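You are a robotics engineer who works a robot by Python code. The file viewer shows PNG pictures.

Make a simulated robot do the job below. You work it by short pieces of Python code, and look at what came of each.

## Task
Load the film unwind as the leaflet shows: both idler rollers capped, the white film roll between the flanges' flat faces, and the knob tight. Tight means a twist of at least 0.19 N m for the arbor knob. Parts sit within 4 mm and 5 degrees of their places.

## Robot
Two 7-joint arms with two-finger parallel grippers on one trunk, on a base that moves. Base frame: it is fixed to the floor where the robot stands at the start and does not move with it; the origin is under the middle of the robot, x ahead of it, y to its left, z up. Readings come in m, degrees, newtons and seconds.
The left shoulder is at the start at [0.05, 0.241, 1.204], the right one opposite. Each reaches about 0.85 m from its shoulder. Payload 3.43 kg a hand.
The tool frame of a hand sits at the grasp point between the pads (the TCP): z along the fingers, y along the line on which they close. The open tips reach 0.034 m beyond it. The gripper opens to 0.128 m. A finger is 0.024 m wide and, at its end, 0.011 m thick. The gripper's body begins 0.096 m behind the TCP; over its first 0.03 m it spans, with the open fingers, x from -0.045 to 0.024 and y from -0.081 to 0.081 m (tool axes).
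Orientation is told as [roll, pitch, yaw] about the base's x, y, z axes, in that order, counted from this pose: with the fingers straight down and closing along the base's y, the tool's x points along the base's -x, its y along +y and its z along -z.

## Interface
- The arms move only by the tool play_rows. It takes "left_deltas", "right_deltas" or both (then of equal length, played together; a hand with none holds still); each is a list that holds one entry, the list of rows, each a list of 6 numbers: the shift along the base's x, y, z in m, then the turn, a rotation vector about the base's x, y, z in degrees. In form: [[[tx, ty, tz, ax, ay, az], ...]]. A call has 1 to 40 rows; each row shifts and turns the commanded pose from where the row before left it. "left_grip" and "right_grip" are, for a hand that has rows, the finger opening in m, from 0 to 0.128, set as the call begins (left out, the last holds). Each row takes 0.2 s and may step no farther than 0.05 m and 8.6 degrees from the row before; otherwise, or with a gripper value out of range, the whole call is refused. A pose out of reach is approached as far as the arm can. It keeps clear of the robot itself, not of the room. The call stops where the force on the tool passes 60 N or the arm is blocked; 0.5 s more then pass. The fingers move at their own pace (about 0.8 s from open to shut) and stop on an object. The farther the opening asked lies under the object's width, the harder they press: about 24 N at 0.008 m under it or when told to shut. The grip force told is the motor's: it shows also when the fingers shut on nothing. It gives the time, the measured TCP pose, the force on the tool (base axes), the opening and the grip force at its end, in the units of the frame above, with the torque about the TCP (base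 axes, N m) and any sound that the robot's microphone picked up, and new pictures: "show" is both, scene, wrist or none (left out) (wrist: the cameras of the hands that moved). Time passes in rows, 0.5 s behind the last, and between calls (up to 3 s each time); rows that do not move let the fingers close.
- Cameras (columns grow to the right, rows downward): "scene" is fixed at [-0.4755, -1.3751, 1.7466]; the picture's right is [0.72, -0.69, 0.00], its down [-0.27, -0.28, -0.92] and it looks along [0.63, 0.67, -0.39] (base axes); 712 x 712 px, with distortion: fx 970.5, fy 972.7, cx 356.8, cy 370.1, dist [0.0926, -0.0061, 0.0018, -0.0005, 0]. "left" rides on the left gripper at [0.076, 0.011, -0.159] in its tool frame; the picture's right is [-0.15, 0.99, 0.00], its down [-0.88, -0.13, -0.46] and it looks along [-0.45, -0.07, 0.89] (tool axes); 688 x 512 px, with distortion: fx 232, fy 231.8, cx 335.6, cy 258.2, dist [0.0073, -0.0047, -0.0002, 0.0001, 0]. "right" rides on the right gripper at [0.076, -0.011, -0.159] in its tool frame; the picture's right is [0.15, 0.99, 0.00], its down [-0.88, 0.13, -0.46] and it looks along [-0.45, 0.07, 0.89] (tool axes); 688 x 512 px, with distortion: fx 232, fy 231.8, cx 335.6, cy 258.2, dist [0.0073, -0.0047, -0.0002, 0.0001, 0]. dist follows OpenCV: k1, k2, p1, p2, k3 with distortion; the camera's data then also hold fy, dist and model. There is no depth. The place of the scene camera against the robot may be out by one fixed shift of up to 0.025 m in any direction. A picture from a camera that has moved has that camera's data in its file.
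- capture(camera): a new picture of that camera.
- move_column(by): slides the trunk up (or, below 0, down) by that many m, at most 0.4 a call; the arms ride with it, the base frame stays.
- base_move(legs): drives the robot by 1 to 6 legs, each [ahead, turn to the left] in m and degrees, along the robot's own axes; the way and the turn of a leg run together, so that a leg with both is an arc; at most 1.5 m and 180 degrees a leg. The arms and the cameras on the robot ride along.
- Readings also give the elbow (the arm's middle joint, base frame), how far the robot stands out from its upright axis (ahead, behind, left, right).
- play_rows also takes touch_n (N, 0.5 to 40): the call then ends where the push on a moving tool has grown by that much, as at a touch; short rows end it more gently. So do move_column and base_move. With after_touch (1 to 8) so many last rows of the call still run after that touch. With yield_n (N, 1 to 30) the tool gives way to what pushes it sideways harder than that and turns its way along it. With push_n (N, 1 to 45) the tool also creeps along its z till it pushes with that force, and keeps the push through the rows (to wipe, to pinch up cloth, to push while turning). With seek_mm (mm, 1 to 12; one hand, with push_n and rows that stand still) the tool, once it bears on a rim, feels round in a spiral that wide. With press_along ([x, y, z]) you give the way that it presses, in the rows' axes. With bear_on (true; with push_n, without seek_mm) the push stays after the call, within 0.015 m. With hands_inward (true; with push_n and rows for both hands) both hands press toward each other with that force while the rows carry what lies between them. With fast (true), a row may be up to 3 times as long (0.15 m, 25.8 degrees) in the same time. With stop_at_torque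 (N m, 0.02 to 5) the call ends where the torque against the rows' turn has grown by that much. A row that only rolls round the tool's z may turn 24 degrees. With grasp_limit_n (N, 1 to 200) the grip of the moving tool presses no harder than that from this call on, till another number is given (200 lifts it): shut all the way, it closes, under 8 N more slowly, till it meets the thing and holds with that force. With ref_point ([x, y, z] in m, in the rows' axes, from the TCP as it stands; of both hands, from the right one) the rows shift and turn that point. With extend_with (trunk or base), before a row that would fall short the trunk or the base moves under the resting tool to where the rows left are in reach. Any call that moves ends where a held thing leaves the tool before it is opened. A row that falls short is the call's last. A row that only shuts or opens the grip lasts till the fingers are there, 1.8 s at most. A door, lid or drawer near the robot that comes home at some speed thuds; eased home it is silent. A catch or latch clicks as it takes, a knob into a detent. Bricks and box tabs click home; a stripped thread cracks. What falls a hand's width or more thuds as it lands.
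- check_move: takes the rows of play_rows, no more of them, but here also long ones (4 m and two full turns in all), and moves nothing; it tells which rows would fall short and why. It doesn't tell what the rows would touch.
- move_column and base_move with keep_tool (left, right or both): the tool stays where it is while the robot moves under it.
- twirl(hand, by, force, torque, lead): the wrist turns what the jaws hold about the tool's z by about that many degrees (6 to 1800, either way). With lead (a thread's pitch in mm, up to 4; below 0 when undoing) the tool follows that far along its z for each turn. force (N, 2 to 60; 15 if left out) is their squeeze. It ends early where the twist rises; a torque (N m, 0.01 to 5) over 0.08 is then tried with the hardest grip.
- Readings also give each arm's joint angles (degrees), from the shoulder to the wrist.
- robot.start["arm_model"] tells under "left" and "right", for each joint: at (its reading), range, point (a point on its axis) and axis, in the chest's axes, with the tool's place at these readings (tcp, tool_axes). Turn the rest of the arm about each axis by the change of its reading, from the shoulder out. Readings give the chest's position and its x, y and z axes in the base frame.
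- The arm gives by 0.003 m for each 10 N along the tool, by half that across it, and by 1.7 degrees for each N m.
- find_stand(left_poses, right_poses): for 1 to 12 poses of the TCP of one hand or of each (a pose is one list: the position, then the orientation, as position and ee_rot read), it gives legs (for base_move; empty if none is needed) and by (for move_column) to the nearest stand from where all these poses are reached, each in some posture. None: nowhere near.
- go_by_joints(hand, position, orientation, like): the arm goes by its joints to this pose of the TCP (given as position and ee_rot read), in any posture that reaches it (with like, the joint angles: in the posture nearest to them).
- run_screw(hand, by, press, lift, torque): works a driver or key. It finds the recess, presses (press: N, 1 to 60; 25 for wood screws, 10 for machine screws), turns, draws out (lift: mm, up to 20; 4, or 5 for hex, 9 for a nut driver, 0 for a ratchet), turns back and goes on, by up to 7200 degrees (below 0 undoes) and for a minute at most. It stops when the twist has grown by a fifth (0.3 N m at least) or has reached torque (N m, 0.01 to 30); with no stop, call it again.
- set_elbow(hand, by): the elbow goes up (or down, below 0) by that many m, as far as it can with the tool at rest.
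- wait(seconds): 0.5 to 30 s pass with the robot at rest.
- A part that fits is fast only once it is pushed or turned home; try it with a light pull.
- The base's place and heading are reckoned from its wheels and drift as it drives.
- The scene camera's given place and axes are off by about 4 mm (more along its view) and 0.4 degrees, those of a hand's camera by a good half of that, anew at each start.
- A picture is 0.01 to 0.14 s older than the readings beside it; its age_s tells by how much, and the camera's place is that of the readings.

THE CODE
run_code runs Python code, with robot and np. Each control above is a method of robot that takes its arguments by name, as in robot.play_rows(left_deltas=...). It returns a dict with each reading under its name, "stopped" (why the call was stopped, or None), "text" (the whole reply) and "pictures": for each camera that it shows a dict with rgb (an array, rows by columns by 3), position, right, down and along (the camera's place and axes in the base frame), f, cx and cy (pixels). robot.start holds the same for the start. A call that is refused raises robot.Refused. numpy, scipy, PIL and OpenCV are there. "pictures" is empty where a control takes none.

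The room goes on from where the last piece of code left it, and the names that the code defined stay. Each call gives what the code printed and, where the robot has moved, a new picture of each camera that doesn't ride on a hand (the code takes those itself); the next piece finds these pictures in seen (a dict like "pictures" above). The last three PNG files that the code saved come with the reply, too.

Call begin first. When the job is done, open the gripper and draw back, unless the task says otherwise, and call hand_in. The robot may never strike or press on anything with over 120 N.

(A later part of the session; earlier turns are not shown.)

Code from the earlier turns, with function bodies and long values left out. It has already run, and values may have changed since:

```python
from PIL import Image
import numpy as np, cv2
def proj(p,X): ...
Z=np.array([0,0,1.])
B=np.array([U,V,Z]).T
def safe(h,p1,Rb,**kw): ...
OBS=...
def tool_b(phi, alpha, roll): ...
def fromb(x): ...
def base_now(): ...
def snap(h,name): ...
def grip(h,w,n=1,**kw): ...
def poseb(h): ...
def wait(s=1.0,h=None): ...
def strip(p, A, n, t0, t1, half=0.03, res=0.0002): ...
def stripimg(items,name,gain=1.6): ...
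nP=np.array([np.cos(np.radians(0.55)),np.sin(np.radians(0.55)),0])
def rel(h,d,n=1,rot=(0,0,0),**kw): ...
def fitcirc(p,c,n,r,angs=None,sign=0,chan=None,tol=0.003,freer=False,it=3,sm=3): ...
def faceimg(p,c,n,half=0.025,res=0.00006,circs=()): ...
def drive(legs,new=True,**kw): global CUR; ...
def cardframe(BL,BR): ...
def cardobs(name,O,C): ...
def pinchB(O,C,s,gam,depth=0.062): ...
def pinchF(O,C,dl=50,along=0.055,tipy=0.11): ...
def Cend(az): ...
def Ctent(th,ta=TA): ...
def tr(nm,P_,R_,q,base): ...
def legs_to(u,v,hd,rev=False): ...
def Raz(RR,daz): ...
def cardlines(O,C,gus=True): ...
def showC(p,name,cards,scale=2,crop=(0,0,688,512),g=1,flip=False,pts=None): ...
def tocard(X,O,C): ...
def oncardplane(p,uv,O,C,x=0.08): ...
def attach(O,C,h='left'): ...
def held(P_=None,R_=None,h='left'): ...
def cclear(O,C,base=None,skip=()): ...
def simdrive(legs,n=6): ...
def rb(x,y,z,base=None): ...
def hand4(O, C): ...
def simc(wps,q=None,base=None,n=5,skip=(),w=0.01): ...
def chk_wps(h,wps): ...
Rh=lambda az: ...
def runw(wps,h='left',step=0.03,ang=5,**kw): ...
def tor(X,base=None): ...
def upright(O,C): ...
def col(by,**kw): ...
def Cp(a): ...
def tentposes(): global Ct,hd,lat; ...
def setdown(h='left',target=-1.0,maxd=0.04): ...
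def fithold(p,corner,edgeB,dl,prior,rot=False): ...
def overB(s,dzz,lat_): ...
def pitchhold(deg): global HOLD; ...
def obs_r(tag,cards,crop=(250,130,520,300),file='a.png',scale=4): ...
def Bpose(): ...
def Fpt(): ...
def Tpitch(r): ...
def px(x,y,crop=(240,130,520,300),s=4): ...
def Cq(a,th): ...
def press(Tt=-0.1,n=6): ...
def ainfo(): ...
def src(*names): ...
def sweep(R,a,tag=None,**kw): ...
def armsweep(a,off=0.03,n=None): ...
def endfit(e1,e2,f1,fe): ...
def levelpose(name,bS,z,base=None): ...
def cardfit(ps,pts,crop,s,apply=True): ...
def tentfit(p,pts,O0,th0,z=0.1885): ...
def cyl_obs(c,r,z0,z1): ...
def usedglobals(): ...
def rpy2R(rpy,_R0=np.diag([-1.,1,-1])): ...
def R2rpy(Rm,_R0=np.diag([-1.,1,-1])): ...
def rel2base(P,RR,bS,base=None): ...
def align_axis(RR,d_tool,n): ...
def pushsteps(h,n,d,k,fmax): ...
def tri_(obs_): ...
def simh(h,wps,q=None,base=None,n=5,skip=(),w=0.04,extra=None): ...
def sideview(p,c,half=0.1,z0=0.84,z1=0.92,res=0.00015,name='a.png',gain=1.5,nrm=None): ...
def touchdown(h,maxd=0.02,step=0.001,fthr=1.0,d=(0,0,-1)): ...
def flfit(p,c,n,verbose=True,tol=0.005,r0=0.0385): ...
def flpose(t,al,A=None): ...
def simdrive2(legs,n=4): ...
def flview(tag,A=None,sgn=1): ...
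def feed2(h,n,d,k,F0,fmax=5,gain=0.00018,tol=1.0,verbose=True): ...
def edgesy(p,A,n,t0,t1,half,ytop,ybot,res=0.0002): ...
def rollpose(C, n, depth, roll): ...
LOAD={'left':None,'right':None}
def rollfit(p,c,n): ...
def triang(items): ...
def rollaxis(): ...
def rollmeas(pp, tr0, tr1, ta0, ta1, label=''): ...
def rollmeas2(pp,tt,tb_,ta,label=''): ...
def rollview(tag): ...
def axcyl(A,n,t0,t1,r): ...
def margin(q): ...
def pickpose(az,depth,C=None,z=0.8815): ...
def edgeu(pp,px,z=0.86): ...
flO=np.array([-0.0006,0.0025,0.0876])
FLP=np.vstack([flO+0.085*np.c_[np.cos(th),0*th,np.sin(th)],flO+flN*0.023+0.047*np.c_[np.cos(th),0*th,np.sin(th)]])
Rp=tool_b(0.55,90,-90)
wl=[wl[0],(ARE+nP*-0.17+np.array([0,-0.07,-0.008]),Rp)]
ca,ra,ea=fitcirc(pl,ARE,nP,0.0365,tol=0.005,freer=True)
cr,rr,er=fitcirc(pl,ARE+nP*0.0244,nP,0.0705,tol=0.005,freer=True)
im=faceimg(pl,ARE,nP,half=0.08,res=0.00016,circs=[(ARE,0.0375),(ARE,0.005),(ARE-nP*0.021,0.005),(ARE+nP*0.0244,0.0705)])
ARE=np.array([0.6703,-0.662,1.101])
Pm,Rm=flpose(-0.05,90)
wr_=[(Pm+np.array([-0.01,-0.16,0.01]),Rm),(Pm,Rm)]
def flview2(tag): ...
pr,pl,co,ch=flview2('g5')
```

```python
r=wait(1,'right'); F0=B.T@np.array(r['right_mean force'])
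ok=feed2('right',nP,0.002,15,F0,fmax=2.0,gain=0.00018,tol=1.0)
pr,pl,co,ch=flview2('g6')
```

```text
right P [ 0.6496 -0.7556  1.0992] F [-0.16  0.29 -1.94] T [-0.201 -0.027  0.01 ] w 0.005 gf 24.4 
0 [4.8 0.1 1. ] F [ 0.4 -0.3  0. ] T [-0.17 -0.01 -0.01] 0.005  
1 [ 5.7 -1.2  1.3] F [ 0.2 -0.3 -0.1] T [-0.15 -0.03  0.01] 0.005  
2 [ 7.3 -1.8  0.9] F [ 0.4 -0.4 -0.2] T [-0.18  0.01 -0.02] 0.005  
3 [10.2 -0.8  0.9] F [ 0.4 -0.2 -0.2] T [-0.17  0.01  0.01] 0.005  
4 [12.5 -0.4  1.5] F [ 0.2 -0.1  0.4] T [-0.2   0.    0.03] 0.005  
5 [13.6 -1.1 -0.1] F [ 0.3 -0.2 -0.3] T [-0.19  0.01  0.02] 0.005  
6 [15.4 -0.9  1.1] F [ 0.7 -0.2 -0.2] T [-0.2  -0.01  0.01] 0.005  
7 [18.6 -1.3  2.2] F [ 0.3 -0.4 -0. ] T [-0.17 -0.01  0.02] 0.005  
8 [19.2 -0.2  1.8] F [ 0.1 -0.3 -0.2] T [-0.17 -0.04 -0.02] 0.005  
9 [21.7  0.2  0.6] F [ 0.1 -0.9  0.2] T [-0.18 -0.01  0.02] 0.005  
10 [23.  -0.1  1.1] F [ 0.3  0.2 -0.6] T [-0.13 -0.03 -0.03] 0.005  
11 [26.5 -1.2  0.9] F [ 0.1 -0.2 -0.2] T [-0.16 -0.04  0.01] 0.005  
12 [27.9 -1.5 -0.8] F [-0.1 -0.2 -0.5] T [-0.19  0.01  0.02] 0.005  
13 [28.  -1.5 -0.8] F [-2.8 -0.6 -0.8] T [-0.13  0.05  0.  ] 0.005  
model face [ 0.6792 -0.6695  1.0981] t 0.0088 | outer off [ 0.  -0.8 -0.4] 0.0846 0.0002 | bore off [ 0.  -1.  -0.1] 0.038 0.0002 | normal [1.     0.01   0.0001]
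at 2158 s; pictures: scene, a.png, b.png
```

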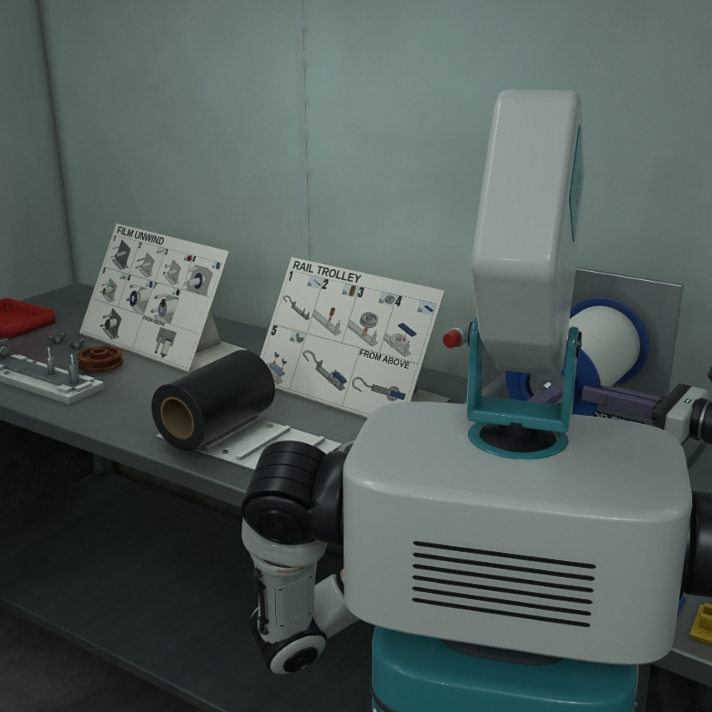

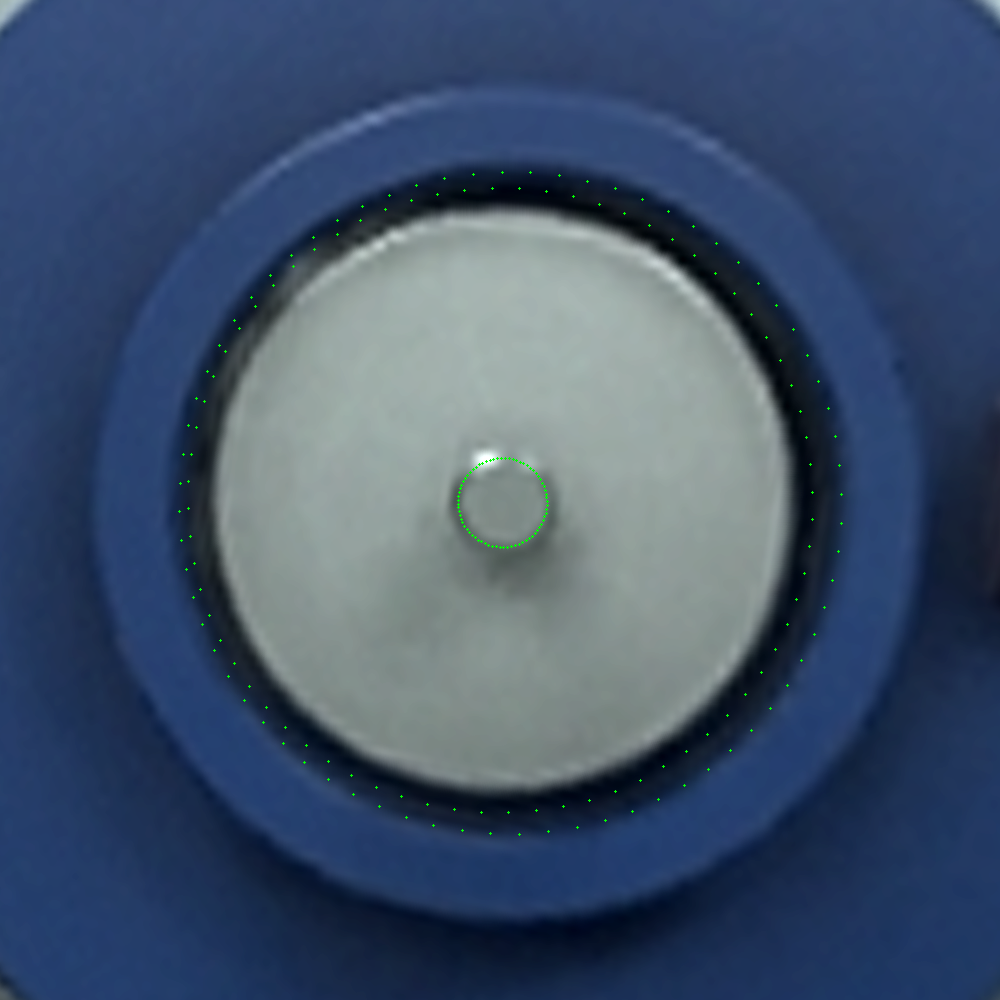

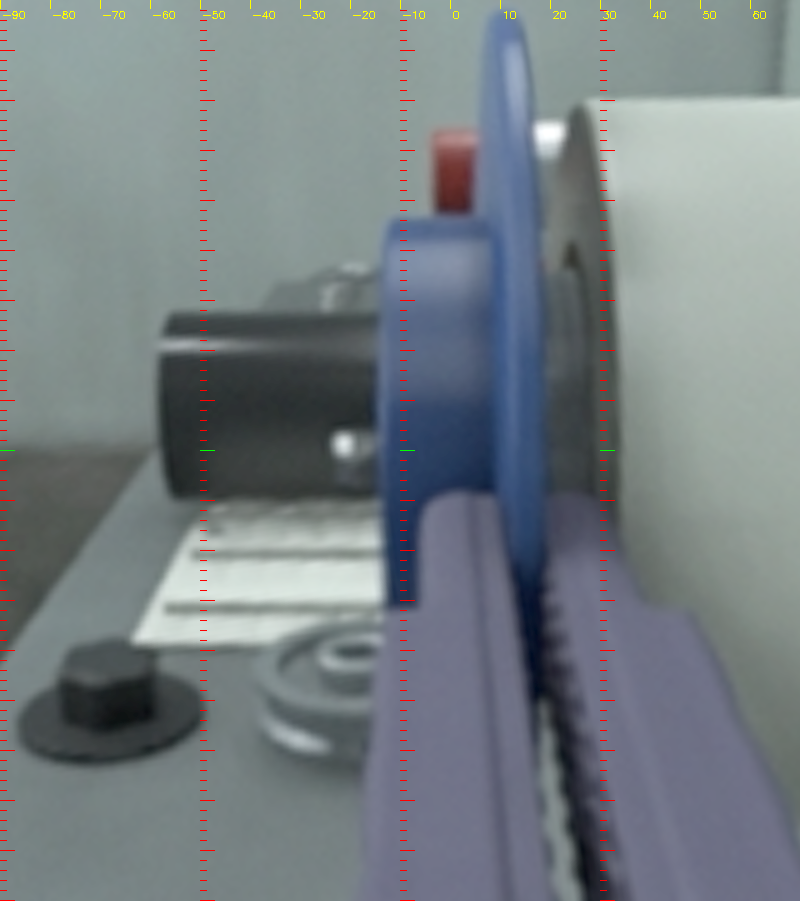

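```python
rel('right',-nP*0.002,1); wait(0.5,'right')
grip('left',0.11)
wl=[(ARE+nP*-0.11,Rp),(ARE+nP*-0.055,Rp)]
chk_wps('left',wl)
runw(wl[:1],h='left',step=0.02)
r=safe('left',fromb(wl[1][0]),B@Rp,quiet=True,step=0.008,touch_n=3); wait(0.7)
pr=snap('right','g7R'); pl=snap('left','g7L')
stripimg([strip(pr,ARE,nP,-0.09,0.07,half=0.09,res=0.0002)],'b.png',gain=1.3)
showC(pl,'a.png',[],scale=2,crop=(170,90,520,340))
```

```text
right P [ 0.6775 -0.7571  1.0983] F [-0.3  0.3 -1.3] T [-0.2  -0.02 -0.01] w 0.005  
right P [ 0.6775 -0.7571  1.0982] F [-0.73 -0.08 -1.33] T [-0.082 -0.002  0.   ] w 0.005 gf 23.7 
left p [0.6366, -0.5721, 1.0934] rot [89.8, 0.1, -76.6] F [0.3, -0.1, 0.3] T [0.04, -0.01, -0.04] w 0.1097 gf 0.1 J [20.3, 11.9, -50.8, 125.0, -31.0, -55.2, -45.5]
  | left joints allow a turn about the tool's z of: [240.0, -40.0] | stops so far: 2
every row is in reach
   [ 30.  18. -43. 115. -17. -45. -44.] elb [ 0.0996 -0.5198  0.9646] [('arbor', 0.069, 'tip'), ('roll', 0.1, 'tip')]
left P [ 0.6166 -0.6644  1.1011] F [-0.27  0.1   0.34] T [-0.034 -0.013  0.06 ] w 0.1097 gf 0.1 
right P [ 0.6775 -0.7569  1.098 ] F [-0.23  0.41 -0.84] T [-0.068  0.015 -0.01 ] w 0.005 gf 24.3
at 2165 s; pictures: scene, b.png, a.png
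```

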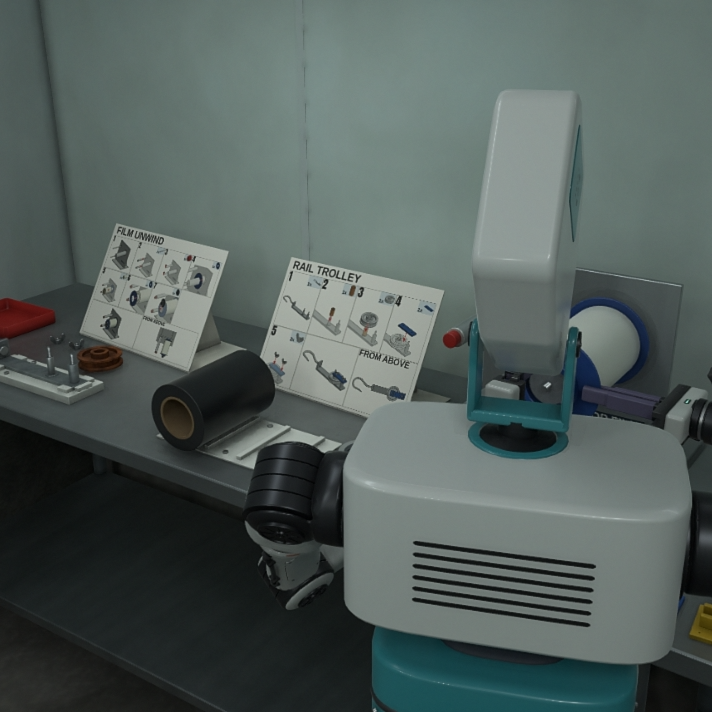

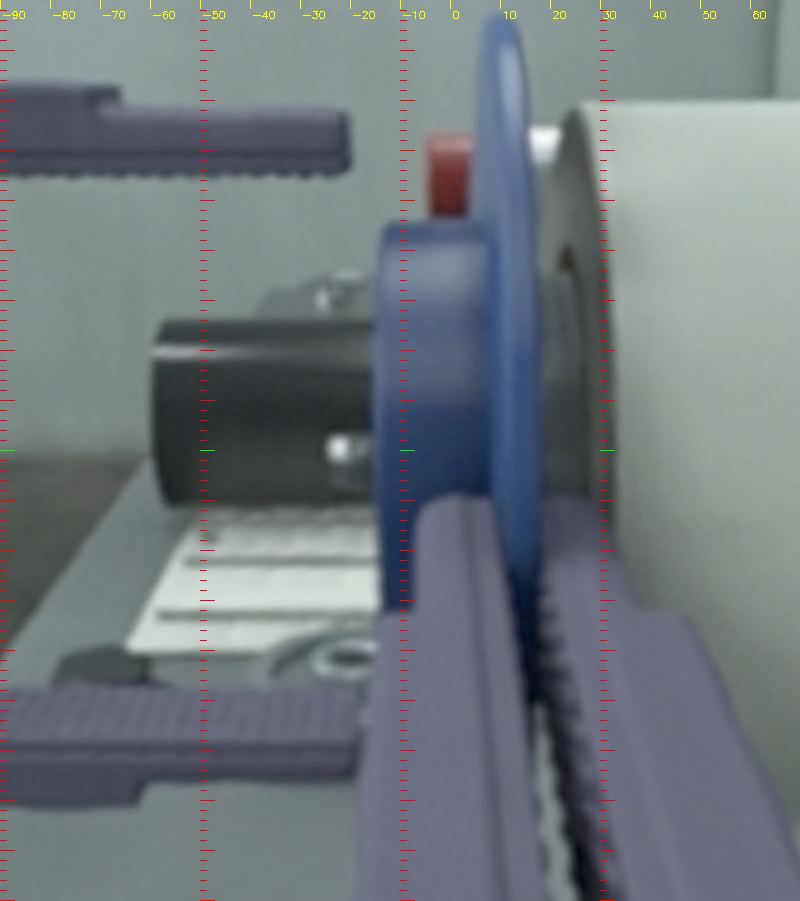

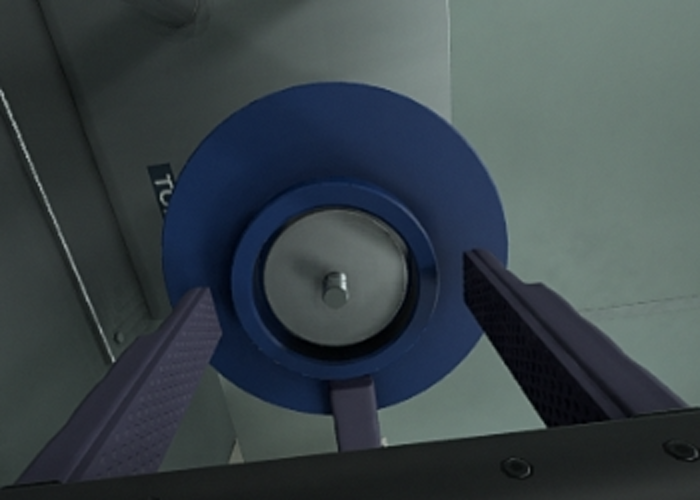

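```python
r=rel('left',nP*0.024+np.array([0,0,-0.001]),8,touch_n=1.5); wait(0.7)
grip('right',0.0088,4); wait(0.7)
pr=snap('right','g8R'); pl=snap('left','g8L')
stripimg([strip(pr,ARE,nP,-0.09,0.07,half=0.09,res=0.0002)],'b.png',gain=1.3)
showC(pl,'a.png',[],scale=2,crop=(170,90,520,340))
```

```text
left P [ 0.6394 -0.6649  1.1012] F [0.6 0.1 0.9] T [ 0.02 -0.01 -0.03] w 0.1097  
left P [ 0.6395 -0.6648  1.1011] F [-0.35  0.07  0.25] T [-0.011 -0.049 -0.01 ] w 0.1097 gf 0.0 
right P [ 0.6775 -0.7569  1.098 ] F [-0.24  0.27 -1.06] T [-0.082 -0.002 -0.02 ] w 0.005 gf 24.6 
right p [0.815, -0.5562, 1.1005] rot [103.0, 89.7, 26.3] F [-3.7, -4.8, -0.6] T [0.0, 0.0, 0.06] w 0.0088 gf 0.1 J [71.6, 37.5, -78.0, 59.5, -6.8, 48.8, -99.4]
  | right joints allow a turn about the tool's z of: [300.0, -90.0] | stops so far: 2
left P [ 0.6389 -0.6652  1.1017] F [ 0.25 -0.15  0.01] T [ 0.008 -0.012 -0.01 ] w 0.1097 gf 0.0 
right P [ 0.6763 -0.7585  1.1005] F [-4.27 -3.42  0.92] T [-0.031  0.089  0.03 ] w 0.0088 gf 0.1
at 2170 s; pictures: scene, b.png, a.png
```

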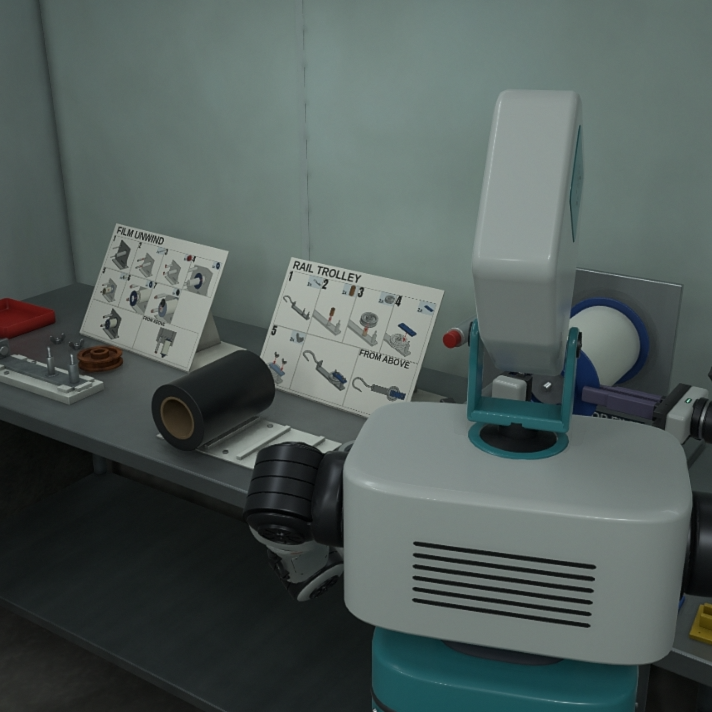

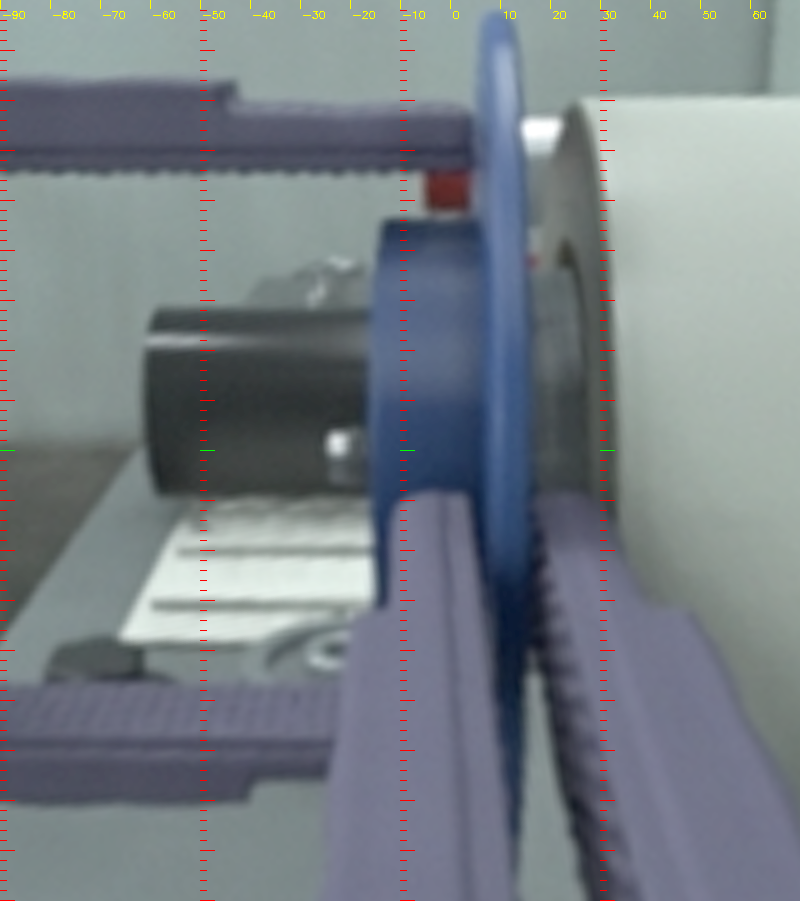

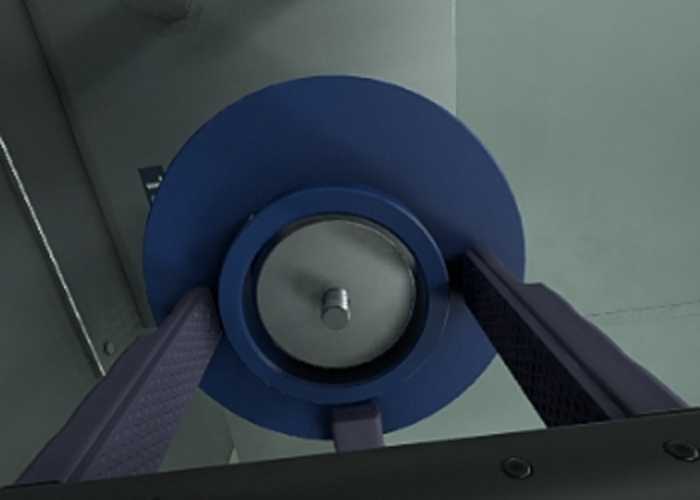

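```python
rel('right',(-0.001,-0.003,0),2); wait(0.5,'right')
for i in range(4):
    r=rel('right',(0,-0.012,0),3); F=B.T@np.array(r['right_wrist_force'])
    if np.linalg.norm(F)>9: break
wait(0.5)
pr=snap('right','g9R'); pl=snap('left','g9L')
stripimg([strip(pr,ARE,nP,-0.09,0.07,half=0.09,res=0.0002)],'b.png',gain=1.3)
showC(pl,'a.png',[],scale=2,crop=(170,90,520,340))
```

```text
right P [ 0.6752 -0.7594  1.0997] F [-0.8  1.7  0. ] T [0.03 0.01 0.09] w 0.009  
right P [ 0.6752 -0.7597  1.0997] F [-1.88  0.87  0.03] T [0.013 0.059 0.04 ] w 0.0094 gf 0.0 
right P [ 0.6763 -0.7724  1.1007] F [-0.4  0.2  0.1] T [0.03 0.01 0.01] w 0.0094  
right P [ 0.6775 -0.7837  1.1   ] F [-0.3 -0.3  0.3] T [ 0.01  0.04 -0.04] w 0.0094  
right P [ 0.6758 -0.7936  1.1011] F [-0.2 -0.1  0.6] T [0.01 0.01 0.03] w 0.0094  
right P [ 0.6771 -0.8055  1.0992] F [ 0.1  0.1 -0.1] T [0.02 0.01 0.03] w 0.0094  
left P [ 0.6394 -0.6648  1.1012] F [-0.24 -0.36  0.03] T [ 0.017 -0.014  0.03 ] w 0.1097 gf 0.1 
right P [ 0.677  -0.8055  1.0994] F [0.28 0.36 0.11] T [ 0.035 -0.028 -0.01 ] w 0.0094 gf 0.1
at 2176 s; pictures: scene, b.png, a.png
```

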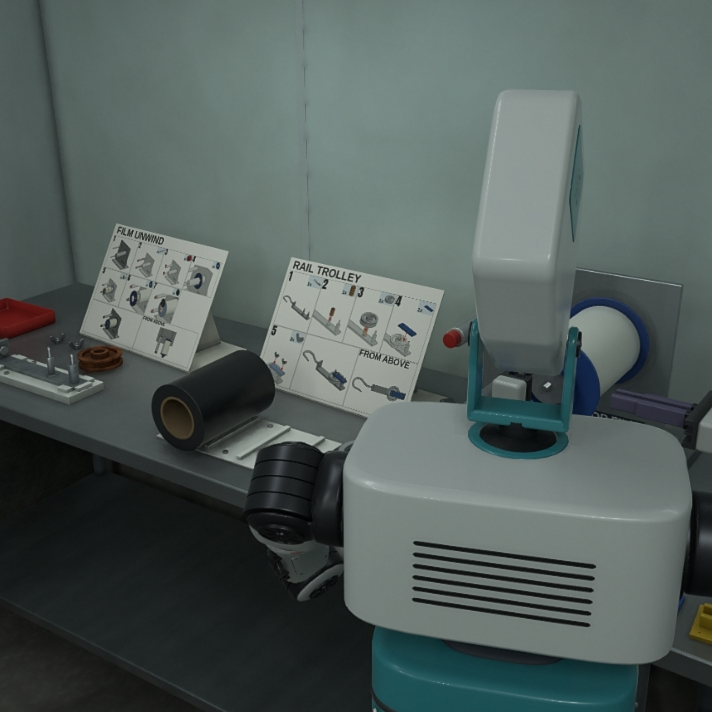

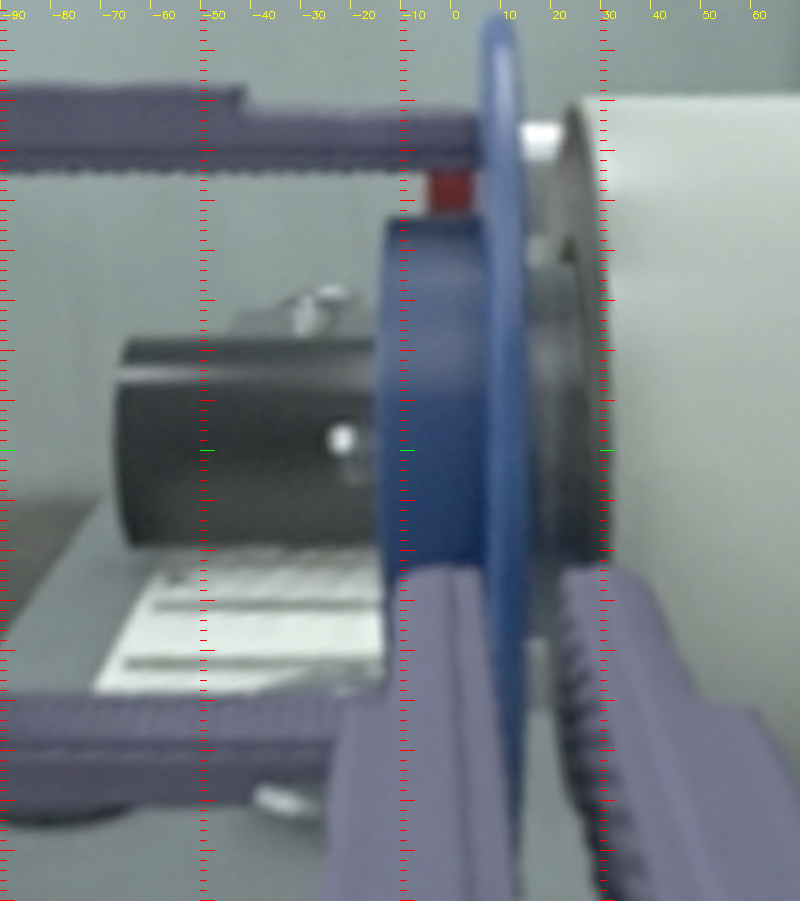

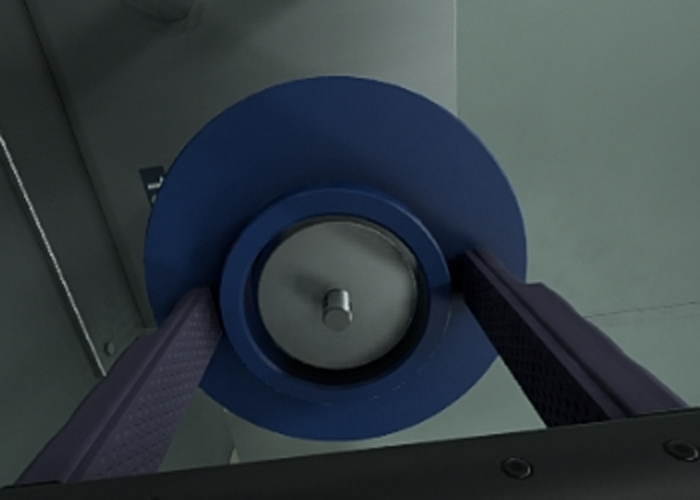

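```python
LOAD['right']=None
rel('right',(0,-0.015,-0.015),3); grip('right',0.11)
ok=feed2('left',nP,0.002,12,np.zeros(3),fmax=7,gain=0.0002,tol=1.5)
print('tip t',(poseb('left')[0]-ARE)@nP+0.034)
pr=snap('right','g10R'); pl=snap('left','g10L')
stripimg([strip(pr,ARE,nP,-0.09,0.07,half=0.09,res=0.0002)],'b.png',gain=1.3)
showC(pl,'a.png',[],scale=2,crop=(170,90,520,340))
```

```text
right P [ 0.6777 -0.8215  1.0856] F [-0.6  0.4 -0.1] T [ 0.01 -0.   -0.01] w 0.0094  
right p [0.8301, -0.6174, 1.0855] rot [102.4, 89.7, 25.5] F [0.4, 0.0, 0.4] T [-0.01, -0.01, 0.03] w 0.11 gf 0.0 J [67.8, 45.3, -75.7, 62.3, -6.5, 53.8, -101.1]
  | right joints allow a turn about the tool's z of: [300.0, -80.0] | stops so far: 2
0 [ 1.1 -0.  -0.3] F [-0.3  0.5 -0.6] T [-0.01 -0.02 -0.01] 0.1097  
1 [3.  0.7 0.4] F [-0.5  0.1  0.2] T [ 0.03 -0.02 -0.02] 0.1098  
2 [6.1 0.8 0.1] F [-0.7  0.2  0.1] T [-0.01 -0.03  0.02] 0.1097  
3 [ 7.1  1.3 -0.8] F [-0.2  0.5  0.4] T [-0.01 -0.03  0.02] 0.1098  
4 [9.3 0.6 0.8] F [-0.4 -0.1  0. ] T [-0.02 -0.04  0.  ] 0.1097  
5 [11.9  2.   0.5] F [-0.3  0.2 -0. ] T [ 0.   -0.04 -0.01] 0.1098  
6 [12.   1.3 -0.8] F [-2.  -0.7 -0.2] T [ 0.04 -0.09 -0.02] 0.1097  
7 [12.   1.3 -0.8] F [-7.8 -1.3 -1.9] T [ 0.03 -0.08 -0.02] 0.1097  
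tip t 0.015084474844940715
at 2188 s; pictures: scene, b.png, a.png
```

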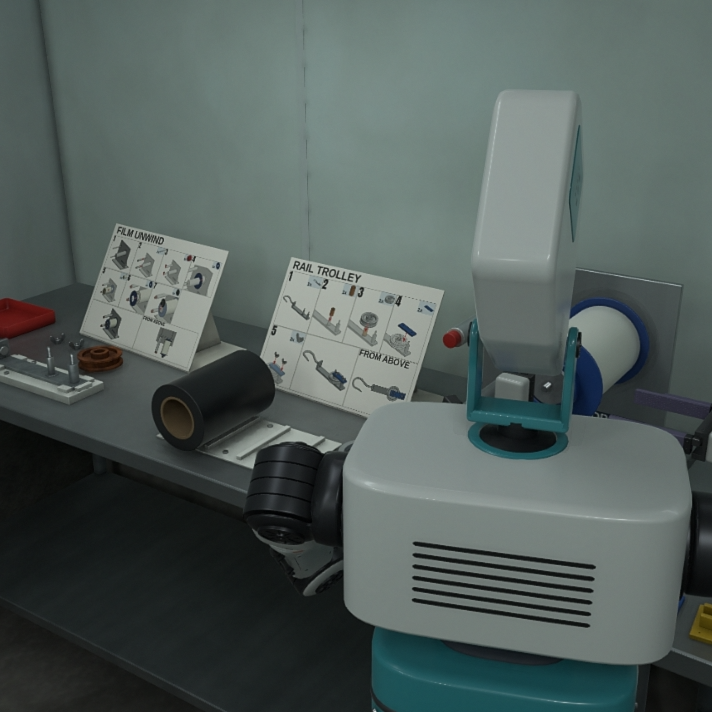

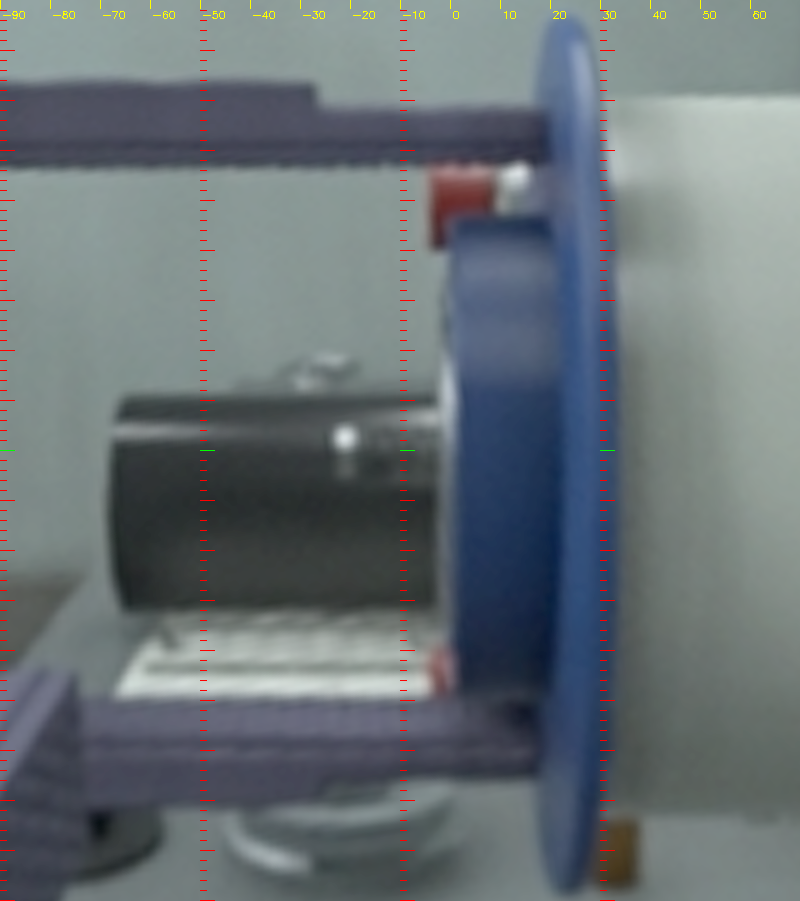

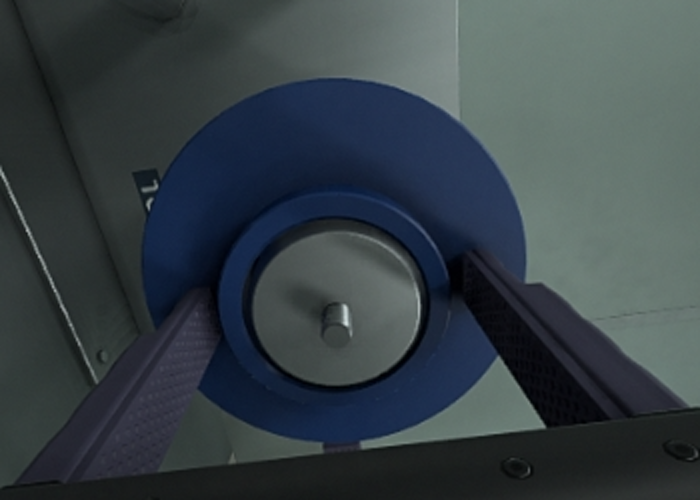

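```python
rel('left',-nP*0.015,4); rel('left',-nP*0.11,6)
OBS['flO']=axcyl(ARE,nP,0.0,0.025,0.086)
KN=np.array([0.497,-0.32,0.892])
b_=base_now()
for roll in (0,-45,-90,-135):
  for phi in (30,):
    wl=[(np.array([0.49,-0.52,1.10]),tool_b(15,85,-90)),(np.array([0.49,-0.40,1.04]),tool_b(phi,50,(roll-90)/2)),(np.array([0.47,-0.335,0.98]),tool_b(phi,15,roll)),(np.array([0.497,-0.32,0.96]),tool_b(phi,0,roll)),(np.array([0.497,-0.32,0.903]),tool_b(phi,0,roll))]
    print('roll',roll); simh('left',wl,w=0.07,skip=('knob',)); chk_wps('left',wl)
```

```text
left P [ 0.6413 -0.6633  1.1   ] F [-0.2 -0.5  0.4] T [-0.04 -0.02 -0.01] w 0.1098  
left P [ 0.5282 -0.6635  1.1011] F [0.4 0.5 0.8] T [-0.01 -0.01  0.01] w 0.1098  
roll 0
[ 0.49 -0.52  1.1 ] arm ('arbor', 0.101, 'tip') load  e 0.0 [ 22.  34. -31. 127. -11. -56. -42.] elb [ 0.03 -0.46  0.98]
[ 0.49 -0.4   1.04] arm ('pinU', 0.134, 'tip') load  e 0.0 [ 50.  46. -42. 108.  29. -80. -86.] elb [ 0.07 -0.39  1.08]
[ 0.47  -0.335  0.98 ] arm ('pulley', 0.099, 'tip') load  e 0.0 [  67.   40.  -50.   69.   57.  -92. -154.] elb [ 0.13 -0.4   1.13]
[ 0.497 -0.32   0.96 ] arm ('pulley', 0.069, 'tip') load  e 0.0045 [  88.   22.  -89.   21.   88.  -87. -172.] elb [ 0.22 -0.46  1.21]
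[ 0.497 -0.32   0.903] arm ('pulley', 0.052, 'tip') load  e 0.0063 [  83.   21.  -91.   20.   90.  -80. -172.] elb [ 0.22 -0.46  1.18]
left hand would fall short: row 4, 5 (row 4: joint 7 at its end (1 is at the shoulder); short by 0.005 m and 2.0 degrees; no clear posture reaches the last pose from here; it does with the base 0.1 m ahead and 0.0 to the left; it does with the tool turned by [10.0, -11.0, 0.0] degrees about the base axes; with extend_with the robot looks for a place from which the rows are in reach)
roll -45
[ 0.49 -0.52  1.1 ] arm ('arbor', 0.101, 'tip') load  e 0.0 [ 22.  34. -31. 127. -11. -56. -42.] elb [ 0.03 -0.46  0.98]
[ 0.49 -0.4   1.04] arm ('pinU', 0.134, 'tip') load  e 0.0 [ 45.  42. -34. 108.  25. -83. -68.] elb [ 0.08 -0.41  1.06]
[ 0.47  -0.335  0.98 ] arm ('pulley', 0.087, 'tip') load  e 0.0 [  63.   37.  -39.   69.   50.  -97. -112.] elb [ 0.13 -0.41  1.11]
[ 0.497 -0.32   0.96 ] arm ('pulley', 0.051, 'tip') load  e 0.0028 [  85.   15.  -45.    8.   46.  -90. -135.] elb [ 0.24 -0.49  1.21]
[ 0.497 -0.32   0.903] arm ('pulley', 0.03, 'tip') load  e 0.0048 [  80.   14.  -43.    8.   45.  -84. -135.] elb [ 0.24 -0.49  1.18]
left hand would fall short: row 4, 5 (row 4: the arm is stretched; short by 0.004 m and 1.0 degrees; no clear posture reaches the last pose from here; it does with the base 0.1 m ahead and 0.0 to the left; it does with the tool turned by [10.0, -11.0, 0.0] degrees about the base axes; with extend_with the robot looks for a place from which the rows are in reach)
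roll -90
[ 0.49 -0.52  1.1 ] arm ('arbor', 0.101, 'tip') load  e 0.0 [ 22.  34. -31. 127. -11. -56. -42.] elb [ 0.03 -0.46  0.98]
[ 0.49 -0.4   1.04] arm ('pinU', 0.135, 'tip') load  e 0.0 [ 40.  36. -26. 108.  21. -86. -52.] elb [ 0.08 -0.43  1.03]
[ 0.47  -0.335  0.98 ] arm ('pulley', 0.088, 'tip') load  e 0.0 [  58.   31.  -27.   69.   39. -101.  -72.] elb [ 0.15 -0.43  1.09]
[ 0.497 -0.32   0.96 ] arm ('pulley', 0.053, 'tip') load  e 0.0028 [ 85.  14. -33.   8.  34. -90. -91.] elb [ 0.24 -0.49  1.21]
[ 0.497 -0.32   0.903] arm ('pulley', 0.032, 'tip') load  e 0.0048 [ 79.  14. -31.   8.  33. -84. -91.] elb [ 0.24 -0.49  1.18]
left hand would fall short: row 4, 5 (row 4: the arm is stretched; short by 0.004 m and 1.0 degrees; no clear posture reaches the last pose from here; it does with the base 0.1 m ahead and 0.0 to the left; it does with the tool turned by [10.0, -11.0, 0.0] degrees about the base axes; with extend_with the robot looks for a place from which the rows are in reach)
roll -135
[ 0.49 -0.52  1.1 ] arm ('arbor', 0.101, 'tip') load  e 0.0 [ 22.  34. -31. 127. -11. -56. -42.] elb [ 0.03 -0.46  0.98]
[ 0.49 -0.4   1.04] arm ('pinU', 0.138, 'tip') load  e 0.0 [ 37.  28. -18. 108.  16. -88. -38.] elb [ 0.1  -0.46  1.01]
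[ 0.47  -0.335  0.98 ] arm ('pulley', 0.106, 'tip') load  e 0.0 [  55.   23.  -13.   69.   24. -106.  -34.] elb [ 0.17 -0.46  1.07]
[ 0.497 -0.32   0.96 ] arm ('pulley', 0.076, 'tip') load  e 0.0028 [ 84.  13. -19.   8.  20. -91. -47.] elb [ 0.24 -0.49  1.21]
[ 0.497 -0.32   0.903] arm ('pulley', 0.06, 'tip') load  e 0.0048 [ 79.  13. -17.   8.  19. -85. -47.] elb [ 0.24 -0.49  1.18]
left hand would fall short: row 4, 5 (row 4: the arm is stretched; short by 0.004 m and 1.0 degrees; no clear posture reaches the last pose from here; it does with the base 0.1 m ahead and 0.0 to the left; it does with the tool turned by [10.0, -11.0, 0.0] degrees about the base axes; with extend_with the robot looks for a place from which the rows are in reach)
at 2191 s; pictures: scene
```

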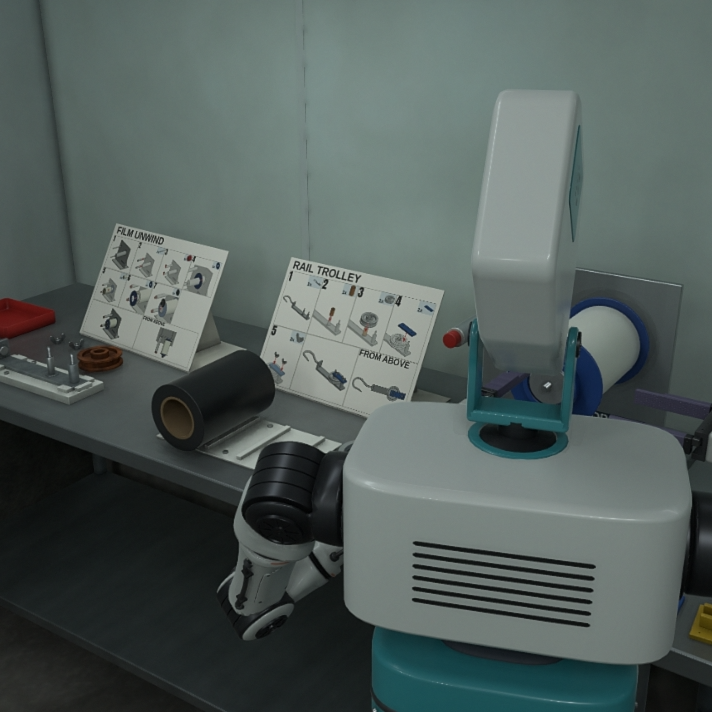

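```python
rel('right',(-0.06,-0.09,0.0),5)
wl=[(np.array([0.45,-0.53,1.10]),tool_b(15,85,-90))]
simh('left',wl,w=0.11); runw(wl,h='left')
legs=[[0.07,0]]; simdrive2(legs,2)
r=drive(legs)
b_=base_now()
for roll in (-60,-90,-120):
    phi=30
    wl=[(np.array([0.49,-0.40,1.04]),tool_b(phi,50,(roll-90)/2)),(np.array([0.47,-0.335,0.98]),tool_b(phi,15,roll)),(np.array([0.497,-0.32,0.96]),tool_b(phi,0,roll)),(np.array([0.497,-0.32,0.903]),tool_b(phi,0,roll))]
    print('roll',roll); simh('left',wl,w=0.06,skip=('knob',)); chk_wps('left',wl)
```

```text
right P [ 0.6165 -0.9127  1.0849] F [-0.5 -0.8 -0.3] T [ 0.04 -0.01  0.  ] w 0.11  
[ 0.45 -0.53  1.1 ] arm ('arbor', 0.114, 'tip') load  e 0.0 [ 16.  37. -29. 135. -13. -58. -41.] elb [-0.01 -0.46  0.98]
   [ 16.  38. -29. 135. -13. -58. -40.] elb [-0.0073 -0.4579  0.9796] [('flO', 0.187, 'tip'), ('table', 0.188, 'body')]
[ 0.05 -0.89 21.15]  | l pinU 0.15 tip | r flO 0.12 tip
[ 0.09 -0.87 21.15]  | l pinU 0.12 tip | r flO 0.11 tip
stand 98 [ 0.0877 -0.8748 21.167   1.2174] None  [0.625, 0.28, 0.493, 0.575]
roll -60
[ 0.49 -0.4   1.04] arm ('pinU', 0.115, 'tip') load  e 0.0 [ 34.  47. -26. 124.  25. -90. -57.] elb [ 0.1  -0.38  1.04]
[ 0.47  -0.335  0.98 ] arm ('pulley', 0.09, 'tip') load  e 0.0 [  50.   45.  -30.   91.   51. -104.  -90.] elb [ 0.14 -0.37  1.08]
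[ 0.497 -0.32   0.96 ] arm ('pulley', 0.055, 'tip') load  e 0.0 [  64.   34.  -37.   60.   51. -108. -102.] elb [ 0.22 -0.39  1.11]
[ 0.497 -0.32   0.903] arm ('pulley', 0.033, 'tip') load  e 0.0 [  59.   33.  -38.   58.   49. -101. -103.] elb [ 0.21 -0.4   1.09]
every row is in reach
roll -90
[ 0.49 -0.4   1.04] arm ('pinU', 0.115, 'tip') load  e 0.0 [ 31.  42. -21. 124.  22. -92. -47.] elb [ 0.1  -0.4   1.02]
[ 0.47  -0.335  0.98 ] arm ('pulley', 0.091, 'tip') load  e 0.0 [  46.   39.  -21.   91.   44. -108.  -64.] elb [ 0.16 -0.39  1.06]
[ 0.497 -0.32   0.96 ] arm ('pulley', 0.055, 'tip') load  e 0.0 [  61.   30.  -29.   60.   43. -111.  -74.] elb [ 0.22 -0.4   1.1 ]
[ 0.497 -0.32   0.903] arm ('pulley', 0.033, 'tip') load  e 0.0 [  56.   30.  -29.   58.   42. -104.  -75.] elb [ 0.22 -0.41  1.08]
every row is in reach
roll -120
[ 0.49 -0.4   1.04] arm ('pinU', 0.116, 'tip') load  e 0.0 [ 28.  36. -16. 124.  19. -94. -38.] elb [ 0.11 -0.42  1.  ]
[ 0.47  -0.335  0.98 ] arm ('pulley', 0.099, 'tip') load  e 0.0 [  44.   32.  -12.   91.   35. -113.  -41.] elb [ 0.17 -0.41  1.04]
[ 0.497 -0.32   0.96 ] arm ('pulley', 0.066, 'tip') load  e 0.0 [  59.   26.  -19.   60.   33. -114.  -49.] elb [ 0.23 -0.42  1.09]
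[ 0.497 -0.32   0.903] arm ('pulley', 0.047, 'tip') load  e 0.0 [  54.   25.  -20.   58.   32. -107.  -49.] elb [ 0.23 -0.43  1.07]
every row is in reach
at 2196 s; pictures: scene
```

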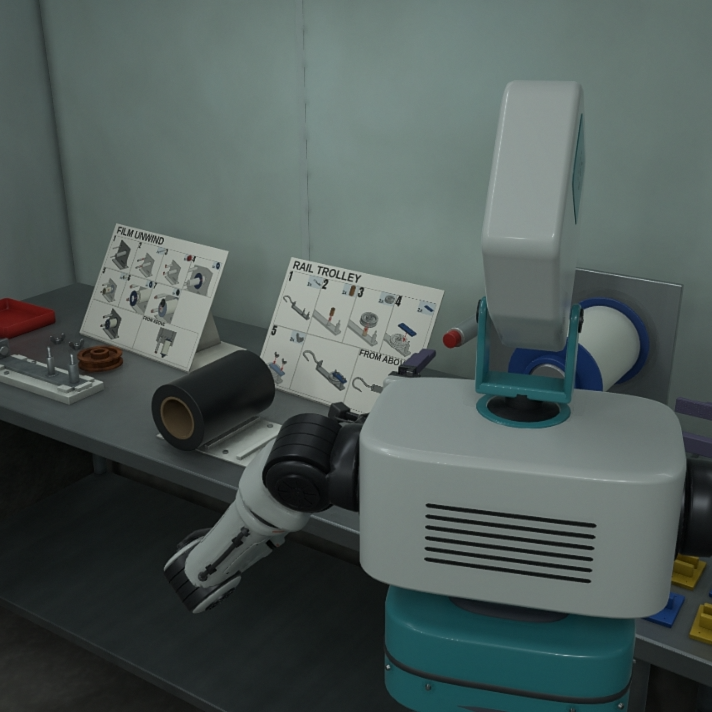

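```python
phi=30; roll=-90
grip('left',0.09)
wl=[(np.array([0.49,-0.40,1.04]),tool_b(phi,50,-90)),(np.array([0.47,-0.335,0.99]),tool_b(phi,15,roll))]
runw(wl,h='left'); wait(0.5,'left'); k1=snap('left','k1')
runw([(np.array([0.497,-0.32,0.955]),tool_b(phi,0,roll))],h='left',step=0.015,ang=3); wait(0.7,'left'); k2=snap('left','k2')
def topimg(p,c,half=0.06,res=0.00015,gain=2.2):
    t=np.arange(half,-half,-res); X=np.array(c)+t[:,None,None]*np.array([1.,0,0])+t[None,:,None]*np.array([0,1.,0])
    uv=proj(p,X.reshape(-1,3)).reshape(len(t),len(t),2).astype(np.float32); im=cv2.remap(p['rgb'],uv[...,0],uv[...,1],cv2.INTER_CUBIC)
    im=np.clip((im/255.)**0.7*255*gain,0,255).astype(np.uint8).copy()
    for x in np.arange(-0.05,0.051,0.01):
        for y in np.arange(-0.05,0.051,0.01): cv2.circle(im,(int(round((half-y)/res)),int(round((half-x)/res))),2 if abs(x)+abs(y)<1e-6 else 1,(255,0,0),-1)
    return im
Image.fromarray(np.hstack([topimg(k1,KN),topimg(k2,KN)])).save('a.png')
showC(k2,'b.png',[],scale=2,g=1.5)
for pp in (k1,k2): print(fitcirc(pp,np.array([0.497,-0.32,0.865]),Z,0.045,tol=0.008,freer=True,it=5,sign=1))
```

```text
left p [0.6055, -0.3427, 1.1004] rot [85.1, 0.3, -62.6] F [0.0, 0.4, 0.3] T [0.01, -0.01, 0.03] w 0.0899 gf 0.1 J [15.9, 37.6, -29.0, 135.0, -12.6, -58.2, -40.9]
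  | left joints allow a turn about the tool's z of: [210.0, -100.0] | stops so far: 2
   [ 30.  42. -22. 125.  23. -91. -47.] elb [ 0.0999 -0.3939  1.0247] [('knob', 0.097, 'tip'), ('pulley', 0.149, 'tip')]
   [  51.   44.  -28.   90.   51. -106.  -61.] elb [ 0.1498 -0.3709  1.0824] [('knob', 0.064, 'tip'), ('pulley', 0.09, 'tip')]
left P [ 0.4708 -0.3352  0.9876] F [-0.07  0.08  0.1 ] T [ 0.017 -0.014  0.   ] w 0.0899 gf 0.1 
   [  63.   33.  -36.   60.   49. -108.  -72.] elb [ 0.2175 -0.3956  1.1094] [('knob', 0.035, 'tip'), ('pulley', 0.043, 'tip')]
left P [ 0.4962 -0.3199  0.9558] F [ 0.2   0.1  -0.15] T [0.048 0.03  0.01 ] w 0.0899 gf 0.1 
(array([ 0.4997, -0.3172,  0.865 ]), np.float64(0.0464305137300191), 0.00021903795074100534)
(array([ 0.5007, -0.3173,  0.865 ]), np.float64(0.04630924637098849), 0.00016814844444304667)
at 2203 s; pictures: scene, a.png, b.png
```

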